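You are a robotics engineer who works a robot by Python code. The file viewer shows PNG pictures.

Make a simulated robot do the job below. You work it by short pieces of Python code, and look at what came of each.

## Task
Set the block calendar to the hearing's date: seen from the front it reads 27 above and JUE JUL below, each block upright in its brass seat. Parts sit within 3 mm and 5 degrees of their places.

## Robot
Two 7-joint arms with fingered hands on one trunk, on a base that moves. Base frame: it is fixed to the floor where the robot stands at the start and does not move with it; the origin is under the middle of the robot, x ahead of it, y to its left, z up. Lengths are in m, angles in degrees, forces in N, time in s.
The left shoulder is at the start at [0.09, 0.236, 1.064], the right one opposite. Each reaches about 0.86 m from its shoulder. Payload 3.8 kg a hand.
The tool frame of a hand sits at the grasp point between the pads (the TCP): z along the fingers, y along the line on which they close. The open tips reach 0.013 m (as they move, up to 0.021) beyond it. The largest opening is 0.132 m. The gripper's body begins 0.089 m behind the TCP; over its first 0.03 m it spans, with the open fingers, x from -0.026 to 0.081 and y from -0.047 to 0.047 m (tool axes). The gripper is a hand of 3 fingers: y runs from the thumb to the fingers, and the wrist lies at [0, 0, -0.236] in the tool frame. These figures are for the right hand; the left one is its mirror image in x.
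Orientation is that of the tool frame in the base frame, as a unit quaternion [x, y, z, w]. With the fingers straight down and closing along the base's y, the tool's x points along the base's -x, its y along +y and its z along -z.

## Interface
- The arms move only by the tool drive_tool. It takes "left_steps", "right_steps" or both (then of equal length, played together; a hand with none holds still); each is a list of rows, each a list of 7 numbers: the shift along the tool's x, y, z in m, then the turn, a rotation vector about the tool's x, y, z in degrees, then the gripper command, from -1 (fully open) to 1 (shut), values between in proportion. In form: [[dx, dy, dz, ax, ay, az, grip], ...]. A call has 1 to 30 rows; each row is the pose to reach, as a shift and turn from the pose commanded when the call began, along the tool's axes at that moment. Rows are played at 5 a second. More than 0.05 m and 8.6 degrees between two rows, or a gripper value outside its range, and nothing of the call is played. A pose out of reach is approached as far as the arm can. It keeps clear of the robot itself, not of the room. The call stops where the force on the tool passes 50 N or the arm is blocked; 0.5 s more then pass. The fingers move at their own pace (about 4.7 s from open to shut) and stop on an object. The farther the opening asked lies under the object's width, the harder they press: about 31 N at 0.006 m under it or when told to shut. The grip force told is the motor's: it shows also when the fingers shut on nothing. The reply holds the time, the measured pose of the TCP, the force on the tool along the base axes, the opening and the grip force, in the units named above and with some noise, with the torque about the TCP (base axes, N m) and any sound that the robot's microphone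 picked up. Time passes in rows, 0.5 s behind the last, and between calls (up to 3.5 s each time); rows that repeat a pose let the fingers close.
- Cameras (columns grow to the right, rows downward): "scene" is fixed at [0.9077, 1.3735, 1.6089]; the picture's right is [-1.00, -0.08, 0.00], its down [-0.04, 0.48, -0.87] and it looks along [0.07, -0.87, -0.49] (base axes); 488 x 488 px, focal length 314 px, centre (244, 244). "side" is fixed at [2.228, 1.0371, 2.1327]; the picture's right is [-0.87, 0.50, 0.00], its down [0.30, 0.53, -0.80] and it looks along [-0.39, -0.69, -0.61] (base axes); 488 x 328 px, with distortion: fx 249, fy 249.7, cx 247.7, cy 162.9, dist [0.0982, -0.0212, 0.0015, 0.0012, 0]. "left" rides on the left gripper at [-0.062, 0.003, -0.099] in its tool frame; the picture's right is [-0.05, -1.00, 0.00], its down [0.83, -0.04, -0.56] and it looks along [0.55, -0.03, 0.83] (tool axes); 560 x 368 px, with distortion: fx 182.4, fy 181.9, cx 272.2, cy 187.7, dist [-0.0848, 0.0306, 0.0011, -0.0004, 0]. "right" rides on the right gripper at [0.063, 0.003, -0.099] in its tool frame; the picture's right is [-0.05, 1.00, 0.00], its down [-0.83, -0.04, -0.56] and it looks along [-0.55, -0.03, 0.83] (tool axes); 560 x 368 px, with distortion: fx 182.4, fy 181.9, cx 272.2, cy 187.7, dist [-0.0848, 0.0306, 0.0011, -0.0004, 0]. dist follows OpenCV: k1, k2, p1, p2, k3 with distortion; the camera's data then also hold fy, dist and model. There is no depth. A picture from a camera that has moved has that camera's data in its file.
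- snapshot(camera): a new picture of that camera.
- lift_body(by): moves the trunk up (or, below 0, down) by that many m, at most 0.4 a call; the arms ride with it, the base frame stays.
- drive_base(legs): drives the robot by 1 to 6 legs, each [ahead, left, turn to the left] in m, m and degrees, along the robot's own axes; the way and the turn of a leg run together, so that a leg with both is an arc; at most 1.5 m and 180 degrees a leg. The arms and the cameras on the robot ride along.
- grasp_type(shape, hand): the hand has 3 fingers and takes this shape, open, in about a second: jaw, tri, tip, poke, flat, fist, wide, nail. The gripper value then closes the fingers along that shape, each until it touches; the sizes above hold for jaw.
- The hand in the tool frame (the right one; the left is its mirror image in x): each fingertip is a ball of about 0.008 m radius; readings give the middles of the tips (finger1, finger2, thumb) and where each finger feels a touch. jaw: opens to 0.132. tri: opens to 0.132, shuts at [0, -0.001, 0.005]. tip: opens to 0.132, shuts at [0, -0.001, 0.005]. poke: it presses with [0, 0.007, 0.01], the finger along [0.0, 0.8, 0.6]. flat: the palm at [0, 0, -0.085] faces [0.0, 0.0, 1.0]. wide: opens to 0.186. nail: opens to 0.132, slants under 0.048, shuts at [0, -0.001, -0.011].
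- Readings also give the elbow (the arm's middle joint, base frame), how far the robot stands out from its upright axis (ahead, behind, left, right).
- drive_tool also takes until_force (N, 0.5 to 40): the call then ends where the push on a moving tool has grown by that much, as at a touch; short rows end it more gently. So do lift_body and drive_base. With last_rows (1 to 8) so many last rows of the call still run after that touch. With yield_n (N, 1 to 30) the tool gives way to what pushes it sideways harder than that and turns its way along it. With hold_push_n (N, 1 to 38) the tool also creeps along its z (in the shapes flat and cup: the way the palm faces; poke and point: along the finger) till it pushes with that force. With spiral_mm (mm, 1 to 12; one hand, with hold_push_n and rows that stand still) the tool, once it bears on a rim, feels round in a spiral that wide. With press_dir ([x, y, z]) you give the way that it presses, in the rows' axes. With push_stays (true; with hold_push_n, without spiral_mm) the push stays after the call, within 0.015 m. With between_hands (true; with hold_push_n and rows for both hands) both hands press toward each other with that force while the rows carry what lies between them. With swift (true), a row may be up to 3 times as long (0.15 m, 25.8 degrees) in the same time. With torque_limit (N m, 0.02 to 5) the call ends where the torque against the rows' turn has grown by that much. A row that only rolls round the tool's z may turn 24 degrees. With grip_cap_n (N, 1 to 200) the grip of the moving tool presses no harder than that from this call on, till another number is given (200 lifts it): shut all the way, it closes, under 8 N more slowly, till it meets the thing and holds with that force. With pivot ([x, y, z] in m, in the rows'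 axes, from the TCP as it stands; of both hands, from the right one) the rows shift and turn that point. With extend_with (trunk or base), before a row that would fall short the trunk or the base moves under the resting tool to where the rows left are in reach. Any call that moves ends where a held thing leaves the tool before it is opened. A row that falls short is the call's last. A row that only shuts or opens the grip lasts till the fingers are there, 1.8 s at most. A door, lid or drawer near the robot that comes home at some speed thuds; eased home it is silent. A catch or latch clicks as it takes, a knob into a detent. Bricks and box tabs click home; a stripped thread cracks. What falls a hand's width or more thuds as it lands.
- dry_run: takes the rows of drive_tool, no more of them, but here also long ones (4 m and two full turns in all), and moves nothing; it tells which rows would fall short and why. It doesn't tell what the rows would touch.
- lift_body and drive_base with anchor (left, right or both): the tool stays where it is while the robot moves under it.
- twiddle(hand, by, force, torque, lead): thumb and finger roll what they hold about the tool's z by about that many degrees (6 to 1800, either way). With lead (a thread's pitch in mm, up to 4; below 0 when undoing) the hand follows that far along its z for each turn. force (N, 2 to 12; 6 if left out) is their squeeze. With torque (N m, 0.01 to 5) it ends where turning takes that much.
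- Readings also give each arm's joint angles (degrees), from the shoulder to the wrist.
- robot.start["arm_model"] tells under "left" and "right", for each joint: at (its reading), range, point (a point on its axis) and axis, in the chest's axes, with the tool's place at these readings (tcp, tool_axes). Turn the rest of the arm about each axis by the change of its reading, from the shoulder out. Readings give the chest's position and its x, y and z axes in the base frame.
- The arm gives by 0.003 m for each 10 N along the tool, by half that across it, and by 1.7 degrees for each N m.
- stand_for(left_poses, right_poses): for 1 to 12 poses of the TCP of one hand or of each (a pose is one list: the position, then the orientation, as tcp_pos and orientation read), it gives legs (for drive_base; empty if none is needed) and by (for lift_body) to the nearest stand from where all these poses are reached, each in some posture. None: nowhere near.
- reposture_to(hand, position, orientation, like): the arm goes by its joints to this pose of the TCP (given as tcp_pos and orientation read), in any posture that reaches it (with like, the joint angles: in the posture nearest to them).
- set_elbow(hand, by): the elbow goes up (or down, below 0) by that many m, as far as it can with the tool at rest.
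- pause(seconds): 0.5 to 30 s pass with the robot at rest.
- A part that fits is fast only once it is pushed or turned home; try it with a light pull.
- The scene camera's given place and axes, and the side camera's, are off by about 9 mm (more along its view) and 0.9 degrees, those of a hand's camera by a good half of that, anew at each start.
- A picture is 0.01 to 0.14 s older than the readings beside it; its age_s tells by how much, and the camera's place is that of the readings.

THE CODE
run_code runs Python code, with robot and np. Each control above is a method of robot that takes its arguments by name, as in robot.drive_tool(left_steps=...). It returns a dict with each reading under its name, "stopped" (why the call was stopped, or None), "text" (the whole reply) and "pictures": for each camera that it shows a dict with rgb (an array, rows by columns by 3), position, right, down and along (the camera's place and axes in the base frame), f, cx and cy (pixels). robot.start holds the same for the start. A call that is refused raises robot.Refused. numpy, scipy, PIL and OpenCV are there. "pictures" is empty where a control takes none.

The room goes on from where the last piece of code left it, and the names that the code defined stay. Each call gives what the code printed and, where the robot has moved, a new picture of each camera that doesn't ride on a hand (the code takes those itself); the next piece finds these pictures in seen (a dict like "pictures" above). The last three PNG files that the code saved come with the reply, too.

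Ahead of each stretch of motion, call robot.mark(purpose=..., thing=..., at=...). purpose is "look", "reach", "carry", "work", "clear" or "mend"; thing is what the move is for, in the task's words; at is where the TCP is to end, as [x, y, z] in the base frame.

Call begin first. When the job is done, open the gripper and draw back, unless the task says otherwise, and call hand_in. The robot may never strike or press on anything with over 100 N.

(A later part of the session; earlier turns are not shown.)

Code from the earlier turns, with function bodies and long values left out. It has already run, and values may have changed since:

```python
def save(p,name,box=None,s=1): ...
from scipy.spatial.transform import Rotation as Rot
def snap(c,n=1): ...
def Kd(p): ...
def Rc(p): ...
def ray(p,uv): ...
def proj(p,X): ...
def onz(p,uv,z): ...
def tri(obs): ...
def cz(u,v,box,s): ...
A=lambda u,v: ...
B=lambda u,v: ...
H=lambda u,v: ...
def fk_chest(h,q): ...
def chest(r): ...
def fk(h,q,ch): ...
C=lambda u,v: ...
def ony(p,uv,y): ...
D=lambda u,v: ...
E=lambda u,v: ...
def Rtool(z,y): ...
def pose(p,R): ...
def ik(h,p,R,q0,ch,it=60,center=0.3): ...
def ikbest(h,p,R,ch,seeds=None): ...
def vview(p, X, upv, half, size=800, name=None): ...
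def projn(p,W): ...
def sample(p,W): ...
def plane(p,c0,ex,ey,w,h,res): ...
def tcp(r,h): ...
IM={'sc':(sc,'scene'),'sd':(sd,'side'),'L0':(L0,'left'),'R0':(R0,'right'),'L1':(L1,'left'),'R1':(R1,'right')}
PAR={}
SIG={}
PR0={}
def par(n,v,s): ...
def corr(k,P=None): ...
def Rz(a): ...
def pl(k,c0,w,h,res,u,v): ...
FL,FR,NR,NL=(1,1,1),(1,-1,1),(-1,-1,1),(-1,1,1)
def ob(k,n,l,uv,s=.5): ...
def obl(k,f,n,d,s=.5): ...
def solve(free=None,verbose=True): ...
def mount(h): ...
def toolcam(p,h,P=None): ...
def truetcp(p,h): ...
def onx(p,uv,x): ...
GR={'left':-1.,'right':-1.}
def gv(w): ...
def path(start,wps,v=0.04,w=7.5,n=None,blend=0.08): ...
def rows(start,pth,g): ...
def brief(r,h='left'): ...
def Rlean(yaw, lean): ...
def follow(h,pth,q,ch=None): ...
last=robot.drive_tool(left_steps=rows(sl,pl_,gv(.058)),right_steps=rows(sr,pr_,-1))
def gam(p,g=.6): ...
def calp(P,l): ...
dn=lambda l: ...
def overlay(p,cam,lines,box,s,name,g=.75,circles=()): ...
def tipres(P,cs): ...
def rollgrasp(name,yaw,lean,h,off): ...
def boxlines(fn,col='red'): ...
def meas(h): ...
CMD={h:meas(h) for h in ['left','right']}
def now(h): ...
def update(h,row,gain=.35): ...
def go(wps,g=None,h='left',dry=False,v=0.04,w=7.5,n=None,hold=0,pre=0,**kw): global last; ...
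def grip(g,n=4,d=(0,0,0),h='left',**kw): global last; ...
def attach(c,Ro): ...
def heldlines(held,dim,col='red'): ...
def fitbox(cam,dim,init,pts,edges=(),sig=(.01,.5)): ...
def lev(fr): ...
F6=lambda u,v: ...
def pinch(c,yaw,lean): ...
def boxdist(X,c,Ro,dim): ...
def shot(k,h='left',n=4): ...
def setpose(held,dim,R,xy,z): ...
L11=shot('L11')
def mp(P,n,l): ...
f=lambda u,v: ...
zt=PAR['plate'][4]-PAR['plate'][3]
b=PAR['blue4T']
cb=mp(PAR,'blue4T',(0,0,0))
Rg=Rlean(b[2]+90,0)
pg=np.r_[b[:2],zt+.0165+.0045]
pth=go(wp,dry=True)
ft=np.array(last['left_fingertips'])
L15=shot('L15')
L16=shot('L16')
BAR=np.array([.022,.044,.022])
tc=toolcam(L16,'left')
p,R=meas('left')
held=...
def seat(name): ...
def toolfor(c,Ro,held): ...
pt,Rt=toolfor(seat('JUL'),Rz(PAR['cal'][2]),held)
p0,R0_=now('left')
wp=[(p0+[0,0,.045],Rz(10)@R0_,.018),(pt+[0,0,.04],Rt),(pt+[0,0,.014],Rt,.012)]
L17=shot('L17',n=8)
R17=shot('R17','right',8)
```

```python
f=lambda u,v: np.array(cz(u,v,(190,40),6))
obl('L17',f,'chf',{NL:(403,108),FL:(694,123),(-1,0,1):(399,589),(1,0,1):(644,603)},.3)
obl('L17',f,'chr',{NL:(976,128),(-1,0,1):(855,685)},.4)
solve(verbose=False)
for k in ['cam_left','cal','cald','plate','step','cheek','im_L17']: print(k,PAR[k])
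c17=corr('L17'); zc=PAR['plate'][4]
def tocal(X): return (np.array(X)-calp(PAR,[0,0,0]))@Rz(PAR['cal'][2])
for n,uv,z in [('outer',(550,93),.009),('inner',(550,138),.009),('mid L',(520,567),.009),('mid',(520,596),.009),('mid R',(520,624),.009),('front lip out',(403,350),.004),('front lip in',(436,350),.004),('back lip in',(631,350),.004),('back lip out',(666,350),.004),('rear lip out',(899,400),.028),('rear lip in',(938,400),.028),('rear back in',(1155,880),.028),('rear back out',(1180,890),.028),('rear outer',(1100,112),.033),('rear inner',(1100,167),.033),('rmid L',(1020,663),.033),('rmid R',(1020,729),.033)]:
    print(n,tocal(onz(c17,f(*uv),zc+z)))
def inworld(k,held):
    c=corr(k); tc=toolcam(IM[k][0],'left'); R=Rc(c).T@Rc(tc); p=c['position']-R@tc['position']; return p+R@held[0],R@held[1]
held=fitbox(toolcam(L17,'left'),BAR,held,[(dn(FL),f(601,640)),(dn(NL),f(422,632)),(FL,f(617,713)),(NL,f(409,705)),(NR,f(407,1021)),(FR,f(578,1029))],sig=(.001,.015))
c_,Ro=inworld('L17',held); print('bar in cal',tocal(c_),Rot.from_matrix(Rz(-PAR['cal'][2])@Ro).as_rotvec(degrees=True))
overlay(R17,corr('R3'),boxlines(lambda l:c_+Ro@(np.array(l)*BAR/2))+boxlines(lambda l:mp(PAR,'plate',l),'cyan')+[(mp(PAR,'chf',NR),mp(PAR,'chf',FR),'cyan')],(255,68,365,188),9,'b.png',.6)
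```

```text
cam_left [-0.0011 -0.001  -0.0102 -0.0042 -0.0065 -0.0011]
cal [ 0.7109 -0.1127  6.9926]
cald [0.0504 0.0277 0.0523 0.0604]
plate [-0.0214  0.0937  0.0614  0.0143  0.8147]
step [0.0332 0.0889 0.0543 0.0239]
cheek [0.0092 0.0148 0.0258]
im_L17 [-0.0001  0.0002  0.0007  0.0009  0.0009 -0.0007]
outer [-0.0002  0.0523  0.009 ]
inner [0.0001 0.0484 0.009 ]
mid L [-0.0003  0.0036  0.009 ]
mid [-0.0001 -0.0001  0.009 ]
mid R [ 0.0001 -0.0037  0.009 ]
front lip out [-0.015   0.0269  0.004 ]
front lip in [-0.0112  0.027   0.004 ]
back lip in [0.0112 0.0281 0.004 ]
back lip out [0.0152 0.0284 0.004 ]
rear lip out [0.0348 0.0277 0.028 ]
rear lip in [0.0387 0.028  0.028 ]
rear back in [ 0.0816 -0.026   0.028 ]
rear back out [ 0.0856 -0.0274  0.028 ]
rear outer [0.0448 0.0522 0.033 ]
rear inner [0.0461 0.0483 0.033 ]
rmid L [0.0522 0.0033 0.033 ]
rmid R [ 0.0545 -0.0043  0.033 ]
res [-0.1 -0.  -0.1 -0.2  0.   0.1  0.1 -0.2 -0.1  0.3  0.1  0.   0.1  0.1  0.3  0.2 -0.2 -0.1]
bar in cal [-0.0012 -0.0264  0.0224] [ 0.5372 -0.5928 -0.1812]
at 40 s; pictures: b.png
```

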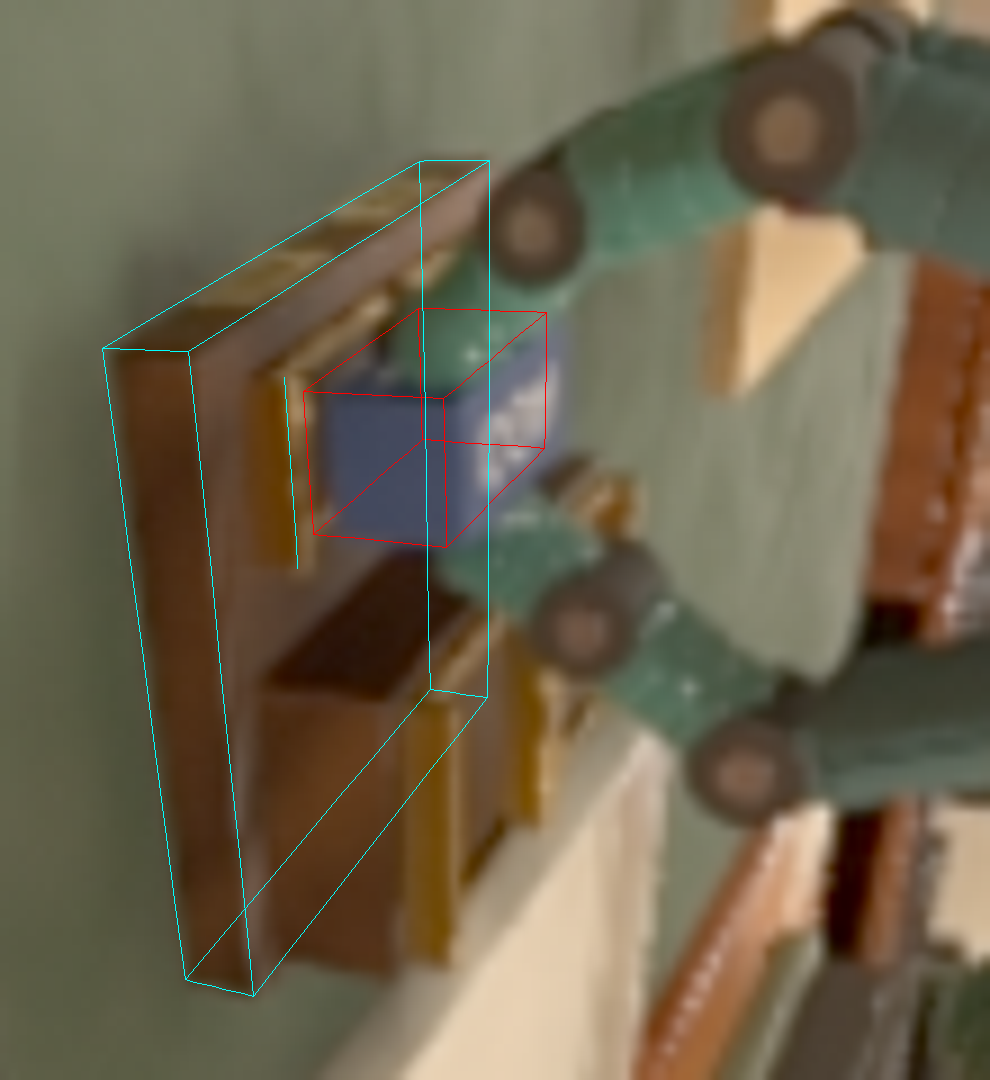

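```python
mp3=mp
def mp(P,n,l):
    if n.startswith('hb'): return calp(P,P[n][:3]+Rot.from_rotvec(P[n][3:],degrees=True).as_matrix()@(np.array(l)*P['bar'][[1,0,1]]/2))
    if n.startswith('hc'): return calp(P,P[n][:3]+Rot.from_rotvec(P[n][3:],degrees=True).as_matrix()@(np.array(l)*P['cube'][0]/2))
    return mp3(P,n,l)
par('hb17',[-.001,-.026,.023,0,0,0],[.01]*3+[.7,.7,2])
obl('L17',f,'hb17',{dn(FL):(601,640),dn(NL):(422,632),FL:(617,713),NL:(409,705),NR:(407,1021),FR:(578,1029)},.3)
g_=lambda u,v: np.array(cz(u,v,(255,68),9))
obl('R17',g_,'hb17',{dn(NR):(324,386),dn(FR):(333,534),NR:(461,396),FR:(464,548),FL:(567,447)},.5)
obl('R17',g_,'plate',{dn(NR):(112,353),NR:(197,355),dn(FR):(190,979),FR:(250,992),NL:(492,162),dn(NL):(424,160)},.5)
obl('R17',g_,'step',{dn(NR):(257,690),NR:(388,699),FR:(388,976)},.6)
obl('R17',g_,'chf',{NR:(294,375),FR:(306,565)},.4)
obl('R17',g_,'chr',{NR:(456,703),FR:(452,965),(1,0,1):(543,822)},.5)
solve(verbose=False)
for k in ['cam_left','cal','cald','plate','step','cheek','bar','hb17']: print(k,PAR[k])
```

```text
cam_left [-0.0011 -0.0011 -0.0103 -0.0039 -0.0066 -0.0005]
cal [ 0.7109 -0.1124  7.0551]
cald [0.0502 0.0277 0.0523 0.0603]
plate [-0.0211  0.0936  0.0613  0.0143  0.8147]
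step [0.0336 0.0889 0.054  0.0239]
cheek [0.0094 0.0148 0.0258]
bar [0.0435 0.0215]
hb17 [-0.0013 -0.0255  0.0241  0.8219 -0.5685 -0.1695]
at 40 s; pictures: none, as the robot has not moved
```

```python
p0,R0_=now('left'); d=Rz(PAR['cal'][2])@[.0013,-.0002,0]
R1_=Rot.from_rotvec(Rz(7)@[-.3,.3,.15],degrees=True).as_matrix()@R0_
robot.mark(purpose="carry",thing="JUL block",at=list(map(float,p0+d-[0,0,.013])))
go([(p0+d-[0,0,.002],R1_,.003),(p0+d-[0,0,.0142],R1_,.003)],until_force=4)
L18=shot('L18',n=8); R18=shot('R18','right',8)
print(L18['tcp'][0]-L17['tcp'][0])
save(gam(L18,.6),'a.png',(190,40,390,230),6); save(gam(R18,.6),'b.png',(255,68,365,188),9)
```

```text
stopped stopped in row 7 (left hand): the force on the tool changed by as much as was asked; the commanded pose now lies on the row's line, as far along as the tool got t 42.5
  tcp_pos [0.7134, -0.1376, 0.8376]
  wrist_force [-0.4, 0.7, 0.5]
  grip_width 0.021
  grip_force 10.2
  fingertips [[-0.012, 0.0164, 0.0038], [0.0119, 0.016, 0.0044], [-0.0001, -0.0173, 0.005]]
  joint angles [112.8, 24.5, -67.9, 78.9, -95.1, 95.5, 84.7]
  elbow [0.6244, 0.1437, 1.0477]
 * left_touch: [[-0.0117, 0.0095, 0.0035], [0.0109, 0.01, 0.0043], [0.0005, -0.0126, 0.0023]]
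 * left joints allow a turn about the tool's z of: [250.0, -90.0]
 * stopped in row 7 (left hand): the force on the tool changed by as much as was asked; the commanded pose now lies on the row's line, as far along as the tool got
  meas-cmd mm [-1.1 -0.   2.5] deg [-0.04  0.07 -0.24]
[ 0.0004 -0.0001 -0.011 ]
at 42 s; pictures: scene, side, a.png, b.png
```

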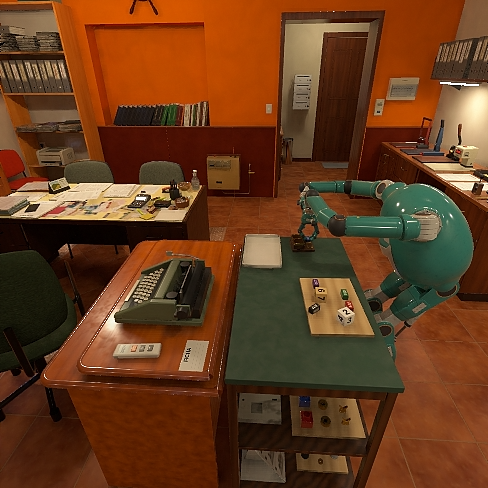

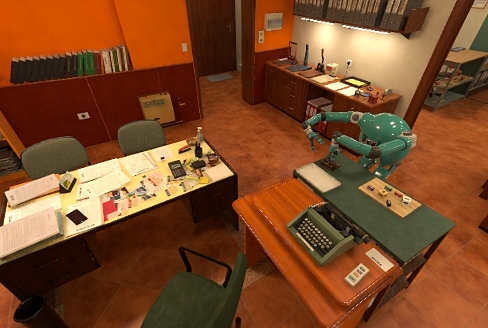

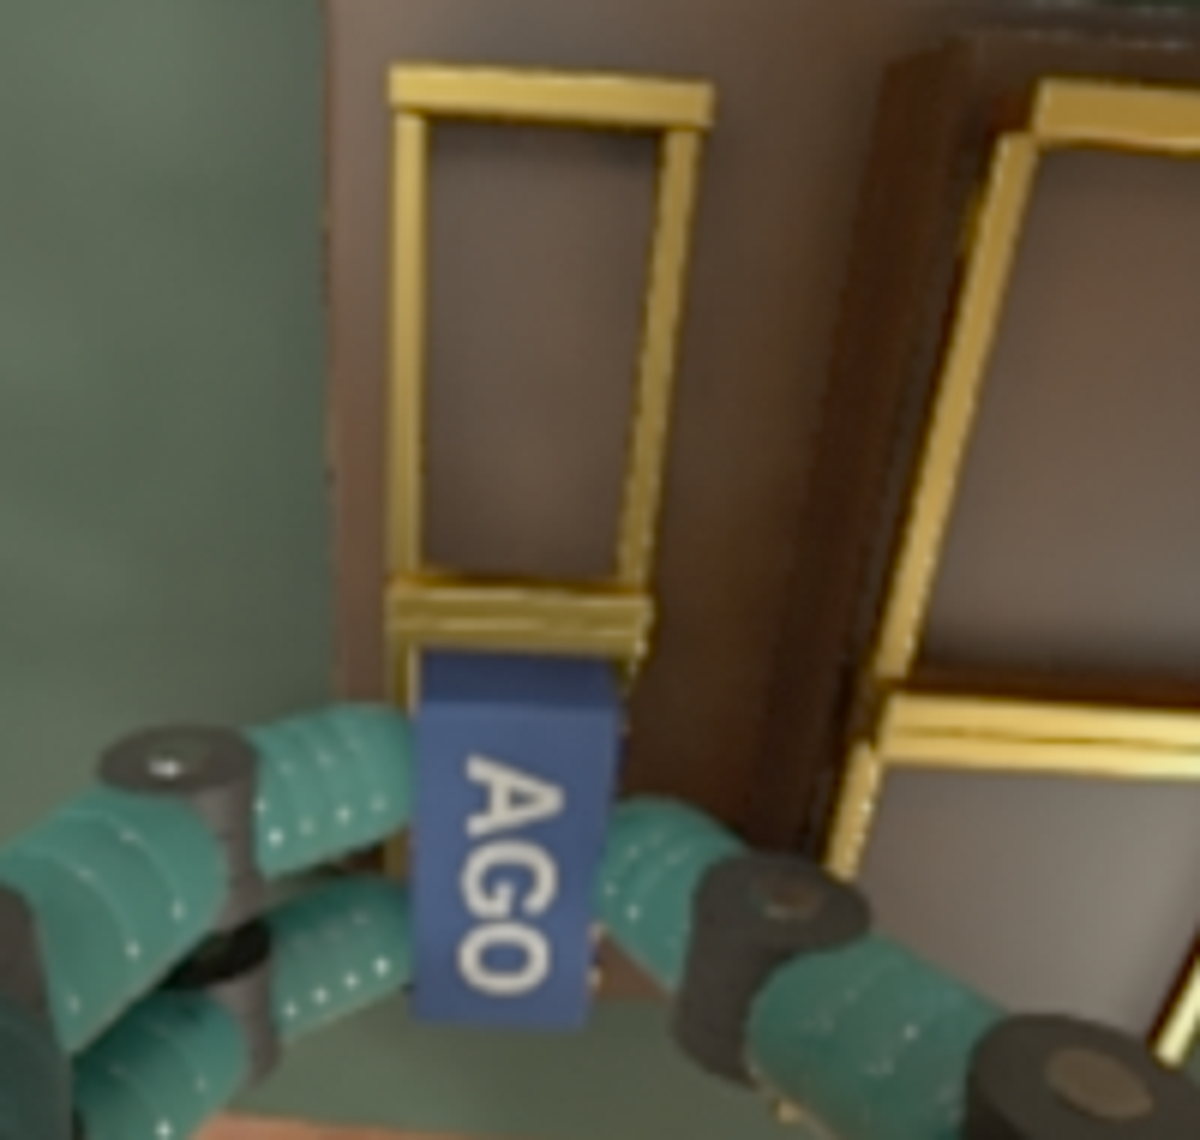

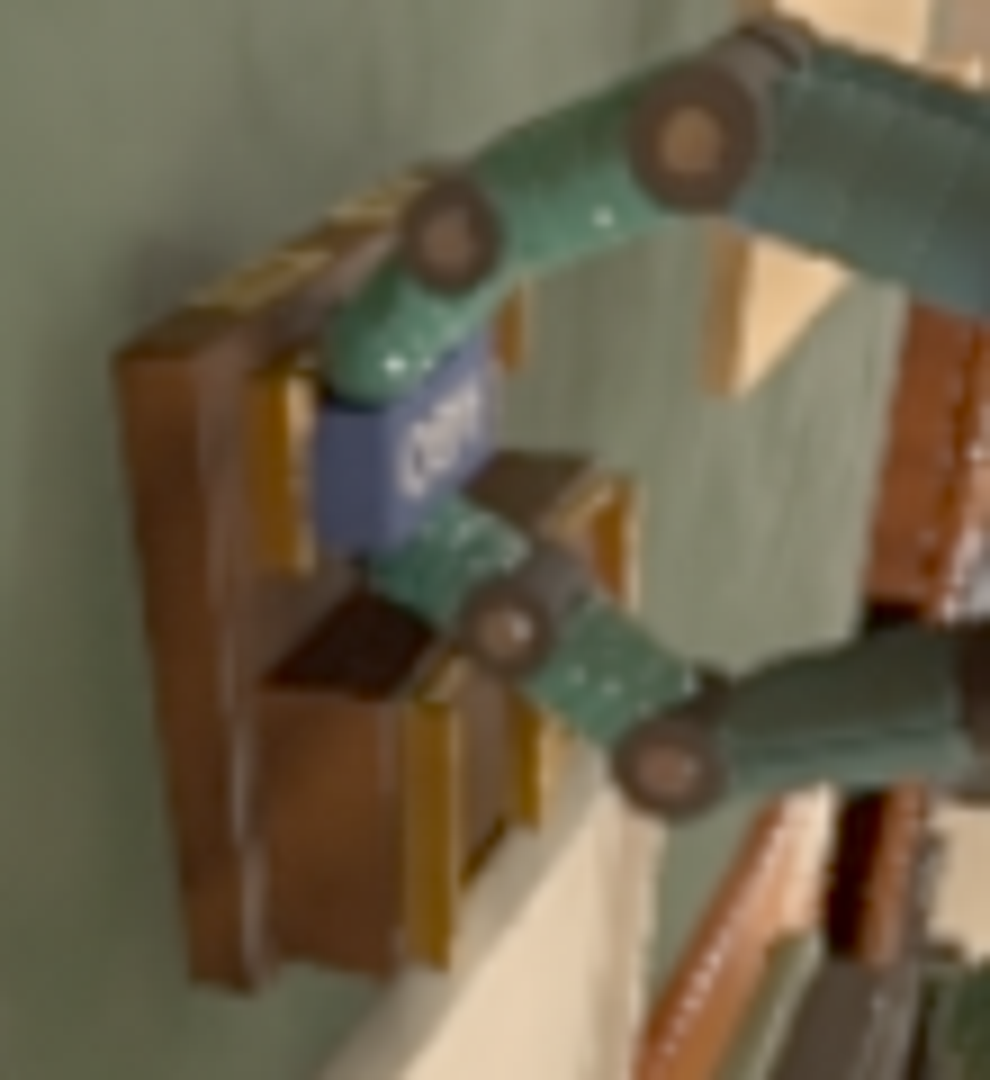

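```python
p0,R0_=now('left')
go([(p0+[.0004,0,-.0032],R0_,.0015)],until_force=4)
L19=shot('L19',n=8); R19=shot('R19','right',8)
print(L19['tcp'][0]-L17['tcp'][0])
save(gam(L19,.6),'a.png',(190,40,390,230),6); save(gam(R19,.6),'b.png',(255,68,365,188),9)
```

```text
stopped stopped in row 4 (left hand): the force on the tool changed by as much as was asked; the commanded pose now lies on the row's line, as far along as the tool got t 43.8
  tcp_pos [0.7134, -0.1377, 0.8376]
  wrist_force [-0.6, 1.2, 0.6]
  grip_width 0.0207
  grip_force 9.6
  fingertips [[-0.012, 0.0164, 0.0038], [0.0119, 0.016, 0.0044], [-0.0001, -0.0173, 0.005]]
  joint angles [112.8, 24.5, -67.9, 78.8, -95.1, 95.4, 84.7]
  elbow [0.6244, 0.1437, 1.0477]
 * left_touch: [[-0.011, 0.0103, 0.0037], [0.0116, 0.0101, 0.004], [-0.0001, -0.0115, 0.004]]
 * left joints allow a turn about the tool's z of: [250.0, -90.0]
 * stopped in row 4 (left hand): the force on the tool changed by as much as was asked; the commanded pose now lies on the row's line, as far along as the tool got
  meas-cmd mm [-0.2 -0.1  3.2] deg [-0.03 -0.    0.04]
[ 0.0006 -0.0003 -0.011 ]
at 44 s; pictures: scene, side, a.png, b.png
```

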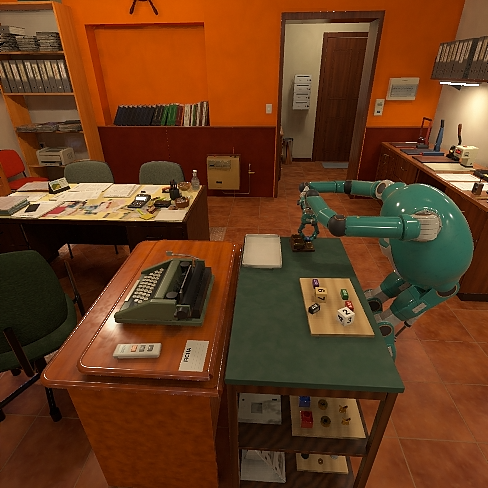

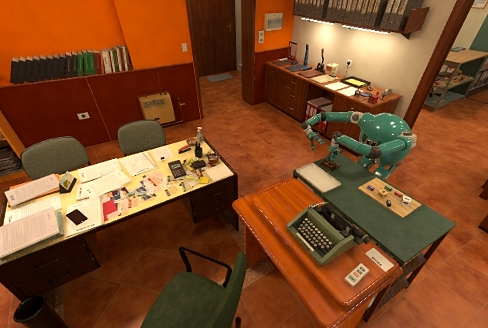

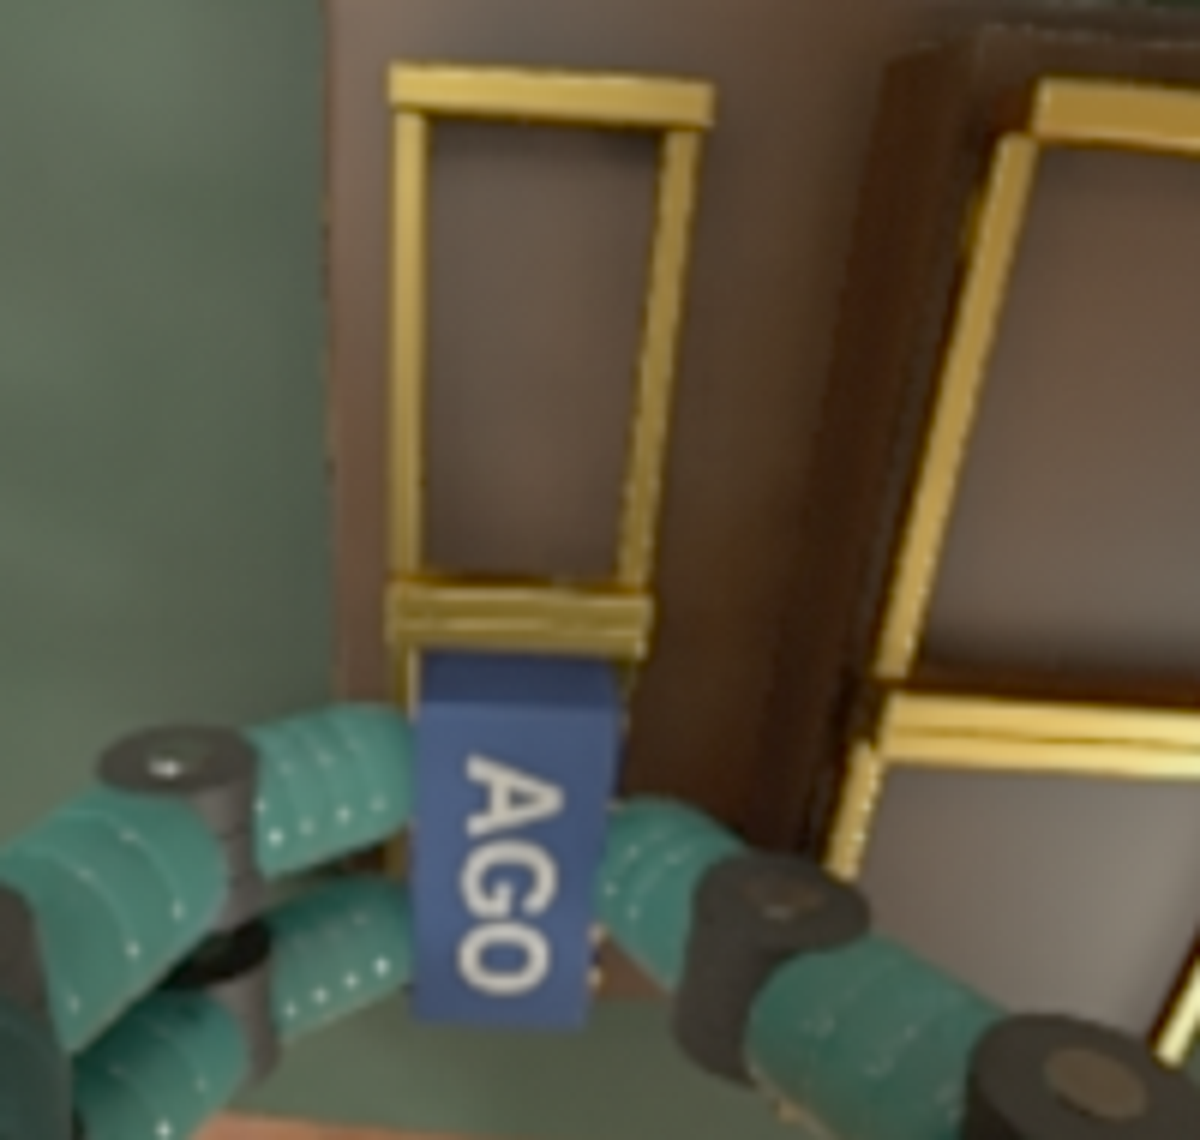

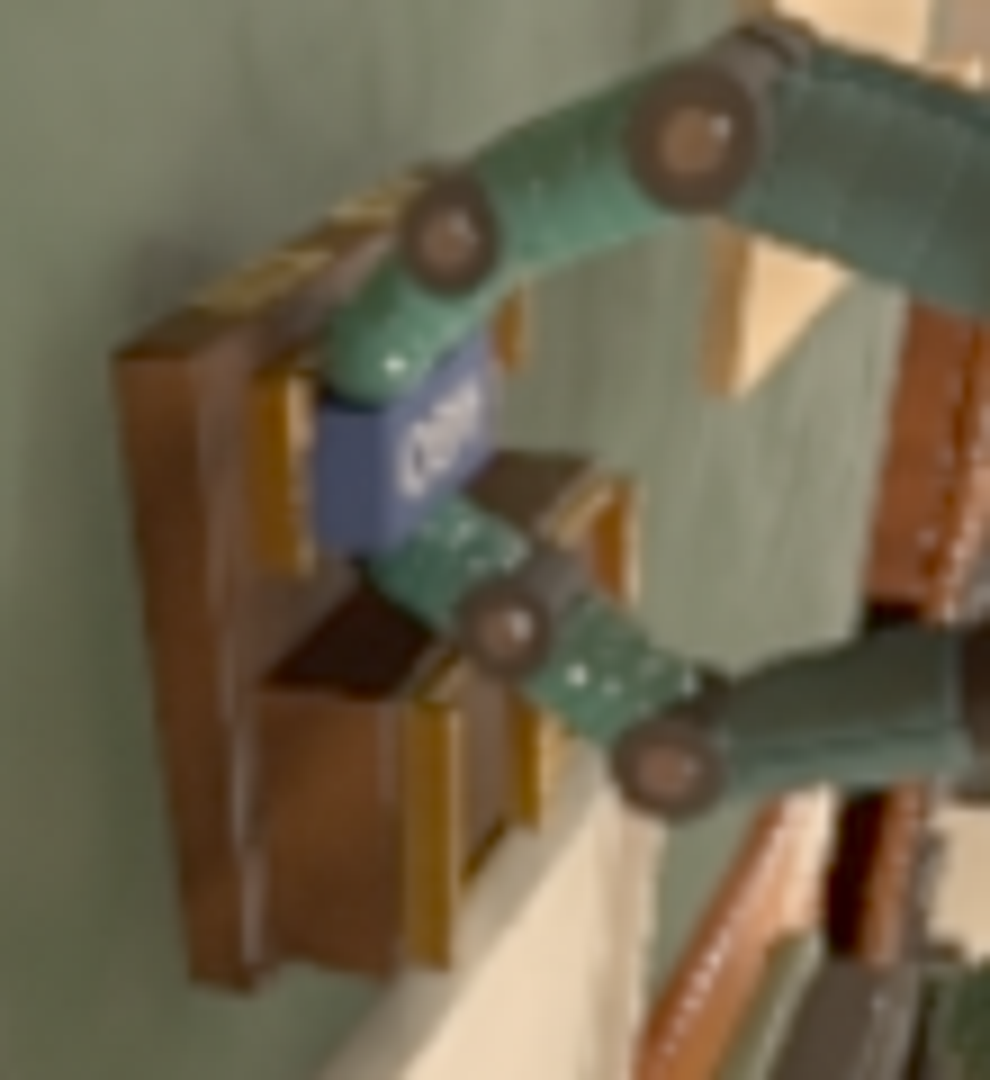

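```python
par('hb19',[0,-.026,.012,0,0,0],[.01]*3+[1.5,1.5,2])
obl('L19',f,'hb19',{FL:(623,712),NL:(416,702),NR:(413,1023),FR:(584,1029)},.3)
obl('L19',f,'chf',{NL:(389,85),FL:(714,106),(-1,0,1):(388,618),(1,0,1):(651,629)},.3)
obl('L19',f,'chr',{NL:(1037,107),(-1,0,1):(885,729)},.4)
obl('R17',g_,'hb19',{NR:(382,412),FR:(384,559),FL:(496,452)},.5)
solve(verbose=False)
for k in ['cal','cald','plate','step','cheek','bar','hb17','hb19']: print(k,PAR[k])
# lip height
c11=corr('L11'); c17=corr('L17'); c19=corr('L19')
f11=lambda u,v: np.array(cz(u,v,(205,40),9))
ln=[]
for z,col in [(0,'cyan'),(.004,'red')]:
    for x in (-.0117,.0117): ln.append((calp(PAR,[x,.0033,z]),calp(PAR,[x,.0487,z]),col))
    for x in (.0603-.0227,.0603+.0227): ln.append((calp(PAR,[x,.0033,z+.024]),calp(PAR,[x,.0487,z+.024]),col))
overlay(L11,c11,ln,(205,55,315,115),10,'a.png',.55)
```

```text
cal [ 0.7109 -0.1122  7.0627]
cald [0.0503 0.0277 0.0522 0.0602]
plate [-0.0212  0.0936  0.0611  0.0144  0.8148]
step [0.0335 0.0888 0.0539 0.0239]
cheek [0.0095 0.0148 0.0257]
bar [0.0435 0.0215]
hb17 [-0.0013 -0.0255  0.0241  0.8512 -0.5518 -0.21  ]
hb19 [ 0.0002 -0.0262  0.0121  0.1978 -0.2531  0.1269]
at 44 s; pictures: a.png
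```

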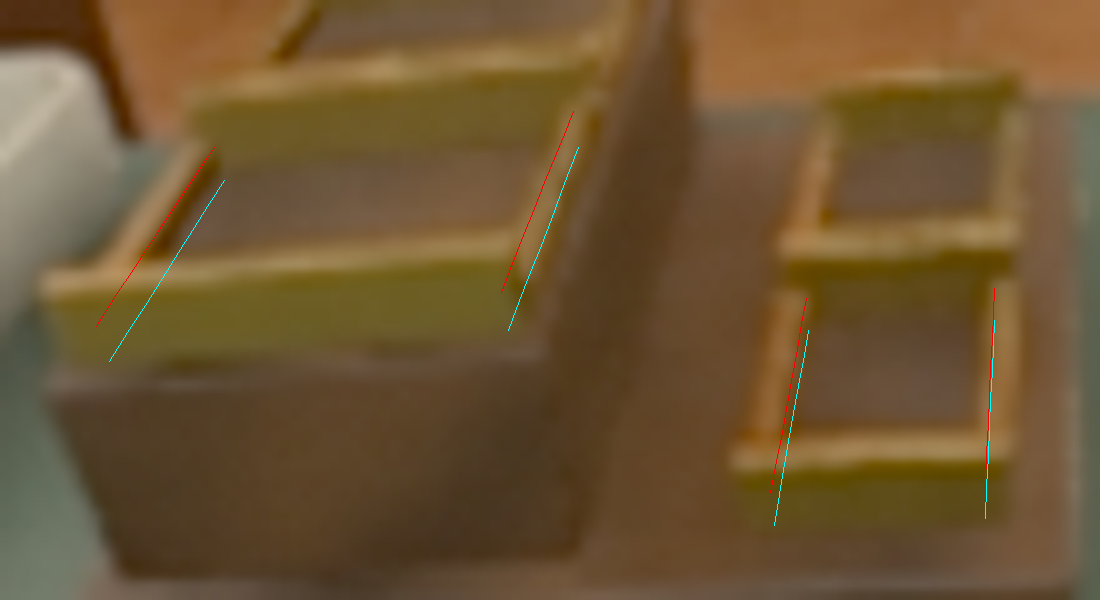

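```python
p0,R0_=now('left')
robot.mark(purpose="clear",thing="JUL block",at=list(map(float,p0+[0,0,.04])))
st=now('left'); pth=[(p0+[-.001,0,.0003],R0_)]+[(p0+[-.001,0,z],R0_) for z in (.004,.012,.026,.04)]
rw=rows(st,pth,gv(.028)); rw=[[0,0,0,0,0,0,gv(.028)]]+rw[1:]
last=robot.drive_tool(left_steps=rw); GR['left']=gv(.028); brief(last); update('left',rw[-1])
L20=shot('L20',n=6); R20=shot('R20','right',6)
save(gam(L20,.6),'a.png',(190,40,390,230),6); save(gam(R20,.6),'b.png',(255,68,365,188),9)
```

```text
stopped None t 45.7
  tcp_pos [0.7128, -0.1367, 0.8769]
  wrist_force [-0.5, -0.4, -0.2]
  grip_width 0.0287
  grip_force 0.1
  fingertips [[-0.0117, 0.0212, 0.0051], [0.0119, 0.0209, 0.0052], [-0.0001, -0.0231, 0.0045]]
  joint angles [116.1, 25.4, -65.7, 78.8, -92.2, 98.7, 85.0]
  elbow [0.6233, 0.1431, 1.0718]
 * left joints allow a turn about the tool's z of: [250.0, -90.0]
  meas-cmd mm [ 0.3  0.9 -0.3] deg [-0.01  0.03  0.  ]
at 46 s; pictures: scene, side, a.png, b.png
```

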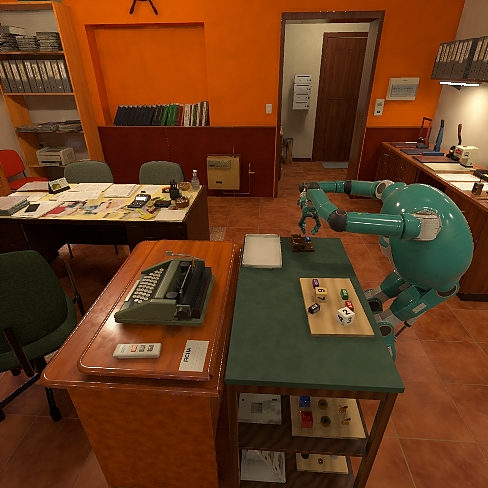

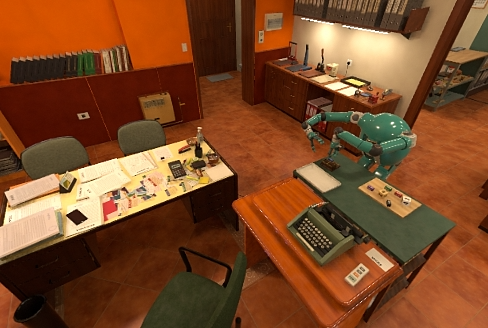

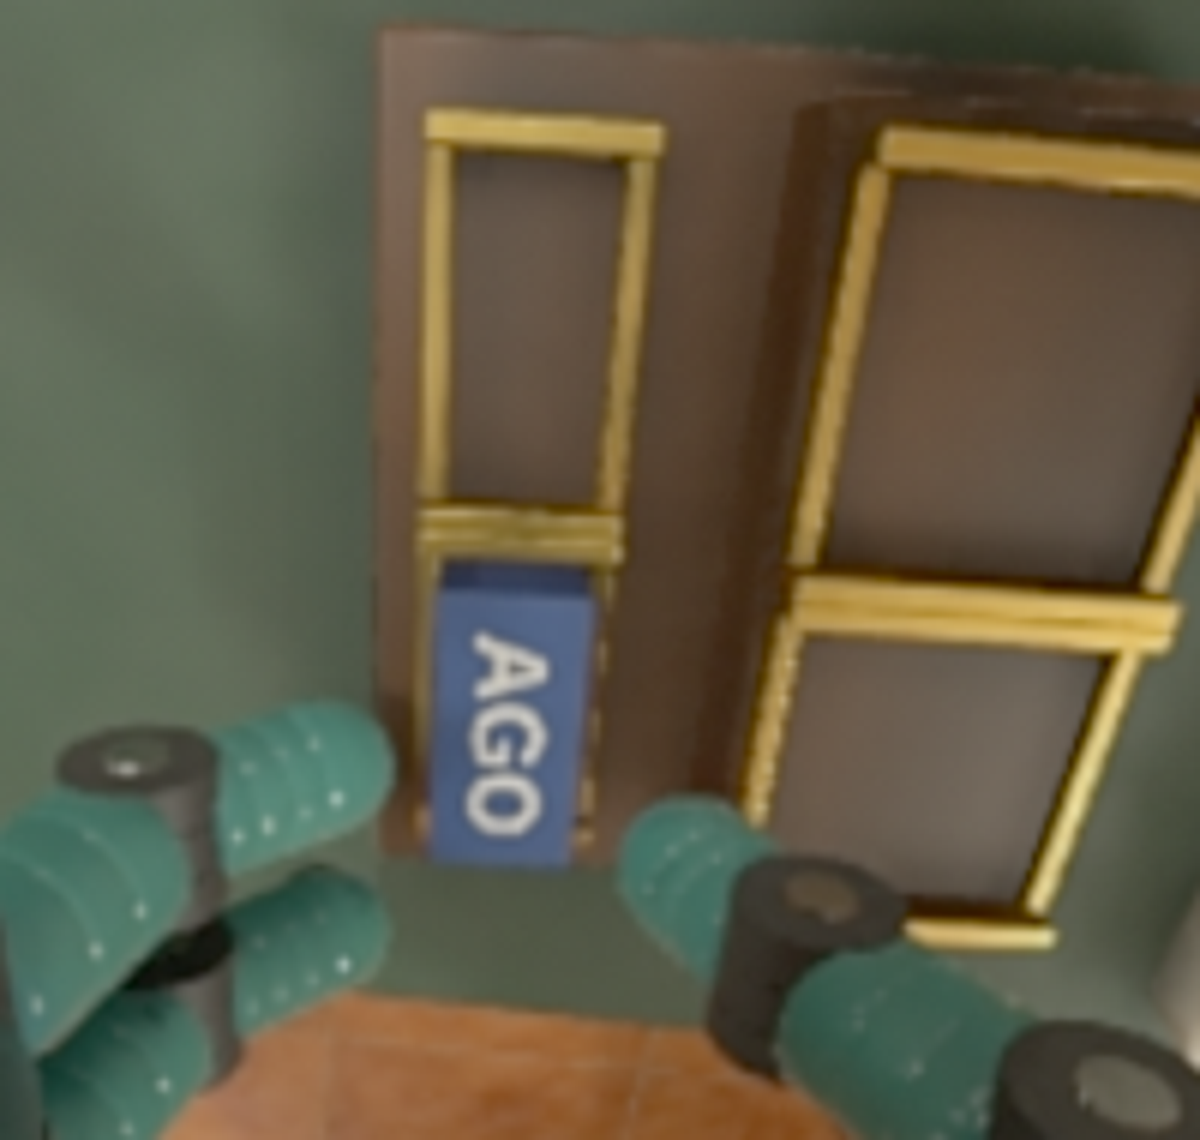

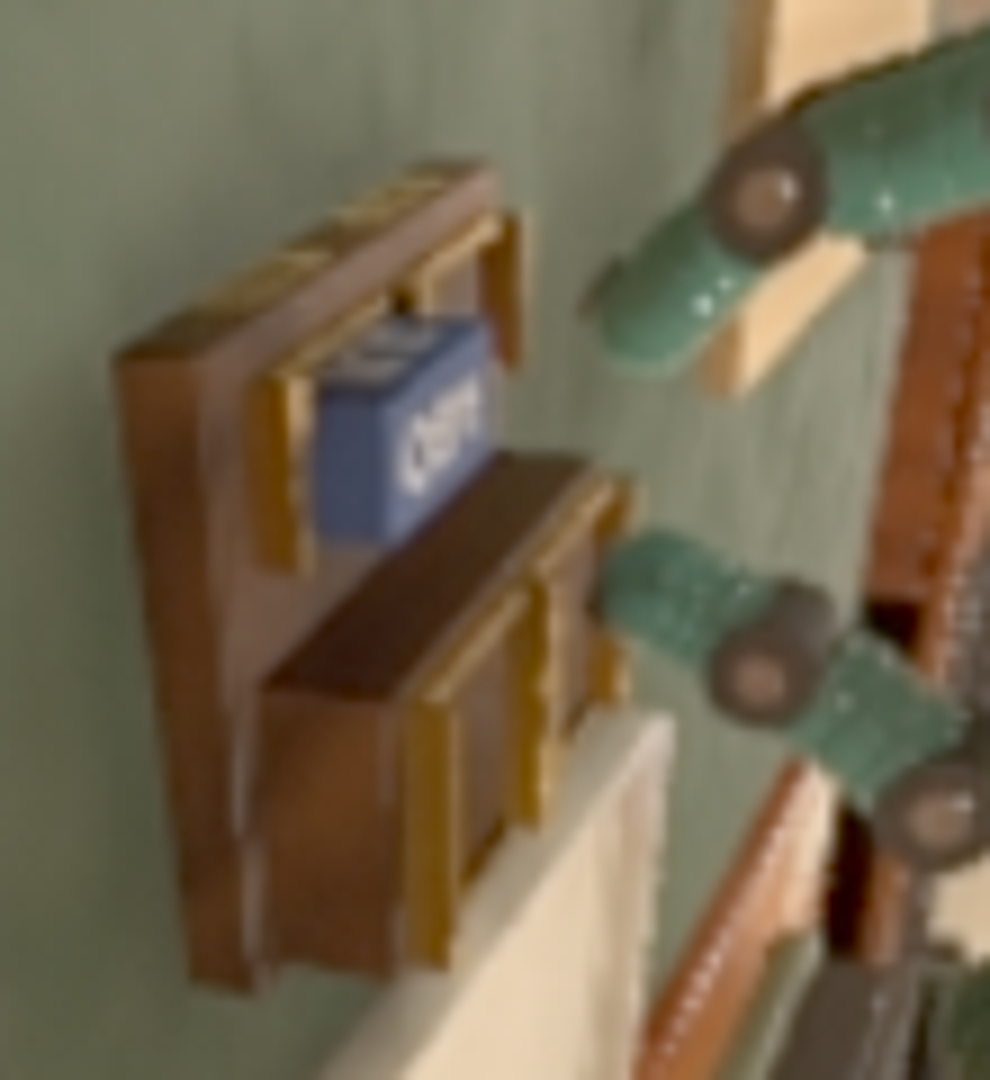

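```python
obl('L20',f,'chf',{NL:(426,125),FL:(665,140),(-1,0,1):(420,531),(1,0,1):(624,541)},.3)
obl('L20',f,'chr',{NL:(881,146),(-1,0,1):(794,602),(1,0,1):(1176,629),FR:(1056,937)},.3)
par('hb20',[0,-.026,.012,0,0,0],[.01]*3+[3,3,3])
obl('L20',f,'hb20',{FL:(597,597),NL:(439,590),NR:(432,862),FR:(569,869)},.3)
obl('R17',g_,'hb20',{NR:(382,402),FR:(386,545),FL:(496,449),NL:(488,322)},.5)
solve(verbose=False)
for k in ['cal','cald','plate','step','cheek','hb20','black','zb']: print(k,PAR[k])
zb=PAR['zb'][0]; zt=PAR['plate'][4]-PAR['plate'][3]
b=PAR['black']; cb=mp(PAR,'black',(0,0,0)); cp=np.r_[b[:2],zb+.013]+Rz(b[2])@[.003,0,0]
pg,Rg=pinch(cp,b[2],0)
wp=[([.70,-.03,.905],Rlean(65,0)),([.73,.38,.905],Rlean(-48,0)),(pg+[0,0,.045],Rg,.025)]
go(wp,dry=True)
robot.mark(purpose="reach",thing="JUE block",at=list(map(float,pg)))
go(wp,g=gv(.055))
L21=shot('L21')
overlay(L21,corr('L21'),boxlines(lambda l:mp(PAR,'black',l))+boxlines(lambda l:mp(PAR,'yellow',l))+boxlines(lambda l:mp(PAR,'white',l)),(200,40,440,260),5,'a.png')
```

```text
cal [ 0.711  -0.1121  7.0556]
cald [0.0502 0.0277 0.0522 0.0602]
plate [-0.0212  0.0936  0.061   0.0144  0.8149]
step [0.0335 0.0888 0.0538 0.0239]
cheek [0.0095 0.0148 0.0258]
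hb20 [-0.0004 -0.0262  0.0121 -0.2016 -0.6057 -0.1548]
black [  0.7336   0.4258 -46.0065]
zb [0.8128]
23 every row is in reach
left fingertips at the last pose, as now bent (base frame): [[0.763, 0.42, 0.871], [0.75, 0.441, 0.871], [0.72, 0.407, 0.872]]
(array([ 110.6352,   94.5811,  -86.1866,   83.2395,  -76.1717,   84.0588, -134.4683]), np.float64(18.638685855464686), array([0.4433, 0.4565, 1.1355]))
stopped None t 51.3
  tcp_pos [0.7408, 0.4193, 0.8774]
  wrist_force [-0.1, 0.1, 0.0]
  grip_width 0.0544
  grip_force 0.0
  fingertips [[-0.0122, 0.0349, 0.0048], [0.0113, 0.0358, 0.0049], [0.0006, -0.0355, 0.0036]]
  joint angles [88.1, 91.8, -55.2, 81.9, -83.3, 92.3, -133.4]
  elbow [0.4447, 0.4632, 1.0972]
 * left joints allow a turn about the tool's z of: [30.0, -300.0]
  meas-cmd mm [1.5 0.6 1.3] deg [0.   0.17 0.14]
at 51 s; pictures: scene, side, a.png
```

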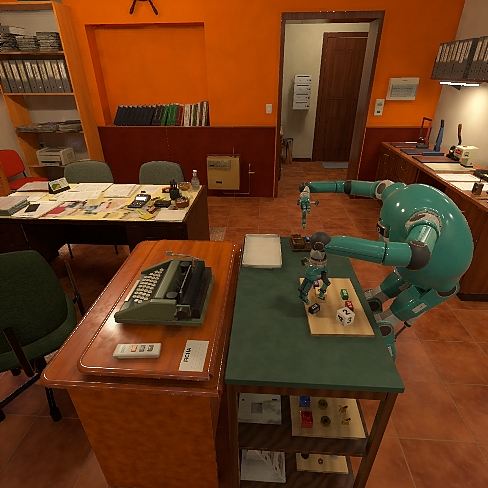

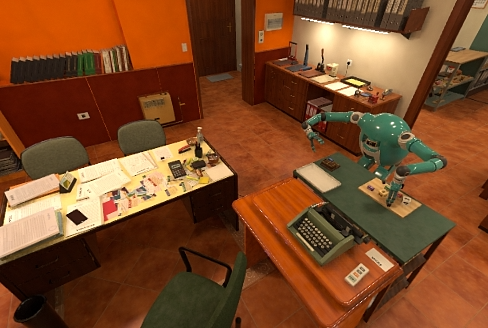

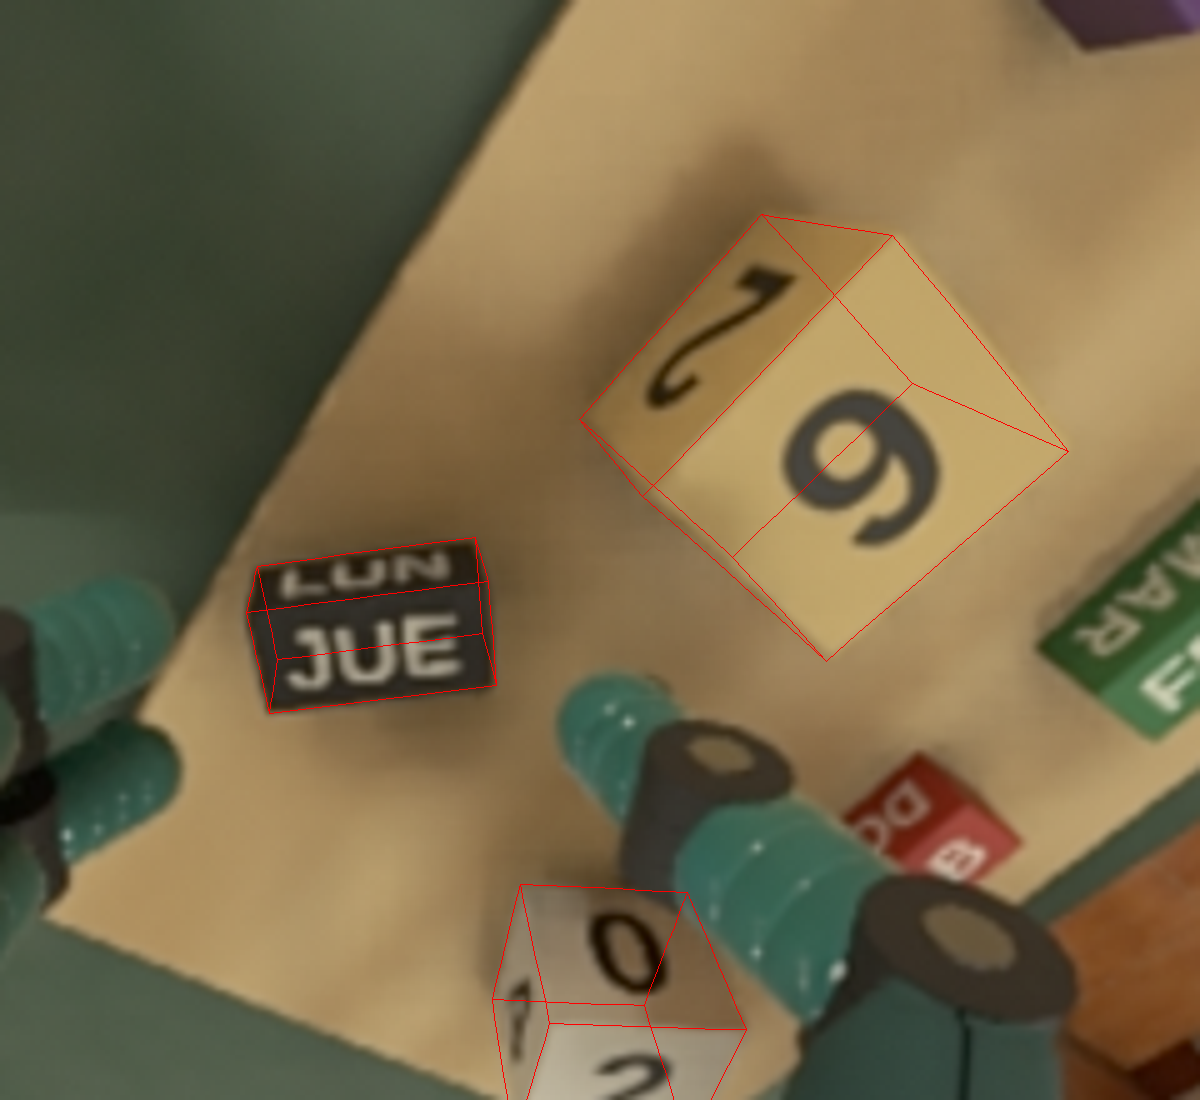

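```python
f5=lambda u,v: np.array(cz(u,v,(200,40),5))
obl('L21',f5,'black',{dn(FL):(256,567),dn(FR):(476,537),FL:(245,612),NL:(268,714),NR:(497,686)},.4)
obl('L21',f5,'yellow',{dn(FR):(765,211),FR:(896,232),NR:(1071,451),NL:(827,661),FL:(643,495)},.5)
CMD['left']=meas('left')
go([(pg+[0,0,.0005],Rg,.014)])
L22=shot('L22'); p,R=L22['tcp']; tb=(p+np.array(last['left_fingertips'])@R.T-cb)@Rz(b[2]); print('tips in bar',tb)
assert abs(tb[1:,2].mean()-.002)<.0025 and abs(tb[1:,0].mean()-.003)<.002
grip(gv(.032),3,grip_cap_n=10)
L23=shot('L23'); p,R=meas('left'); held=(R.T@(cb-p),R.T@Rz(b[2])); print(held[0])
overlay(L23,toolcam(L23,'left'),heldlines(held,BAR),(180,120,360,240),6,'a.png')
```

```text
stopped None t 52.7
  tcp_pos [0.7394, 0.4178, 0.8297]
  wrist_force [0.6, -0.4, -0.1]
  grip_width 0.0544
  grip_force 0.0
  fingertips [[-0.0122, 0.0349, 0.0048], [0.0113, 0.0358, 0.0049], [0.0006, -0.0355, 0.0036]]
  joint angles [82.8, 91.3, -56.3, 83.9, -84.2, 85.5, -132.5]
  elbow [0.4425, 0.4658, 1.0842]
 * left joints allow a turn about the tool's z of: [40.0, -300.0]
  meas-cmd mm [-0.6 -0.7 -1.1] deg [ 0.11 -0.27  0.18]
tips in bar [[ 0.0277  0.0299  0.0016]
 [ 0.0048  0.0353  0.0014]
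 [ 0.0016 -0.0368  0.0024]]
stopped None t 54.5
  tcp_pos [0.7395, 0.4179, 0.8301]
  wrist_force [-1.2, -0.8, -0.3]
  grip_width 0.0359
  grip_force 10.2
  fingertips [[-0.0117, 0.0181, 0.0027], [0.0117, 0.0302, 0.0051], [-0.0003, -0.0252, 0.0034]]
  joint angles [82.8, 91.3, -56.3, 83.9, -84.2, 85.5, -132.5]
  elbow [0.4409, 0.4654, 1.0842]
 * left_mean force: [-0.05, 0.0, 0.05]
 * left_touch: [-, [0.0101, 0.0243, 0.0049], [0.0013, -0.019, 0.004]]
 * right_mean force: [-0.05, -0.09, -0.07]
 * left joints allow a turn about the tool's z of: [40.0, -300.0]
  meas-cmd mm [-0.3 -0.4 -0.5] deg [ 0.07 -0.19  0.12]
[0.0093 0.0002 0.0064]
at 55 s; pictures: scene, side, a.png
```

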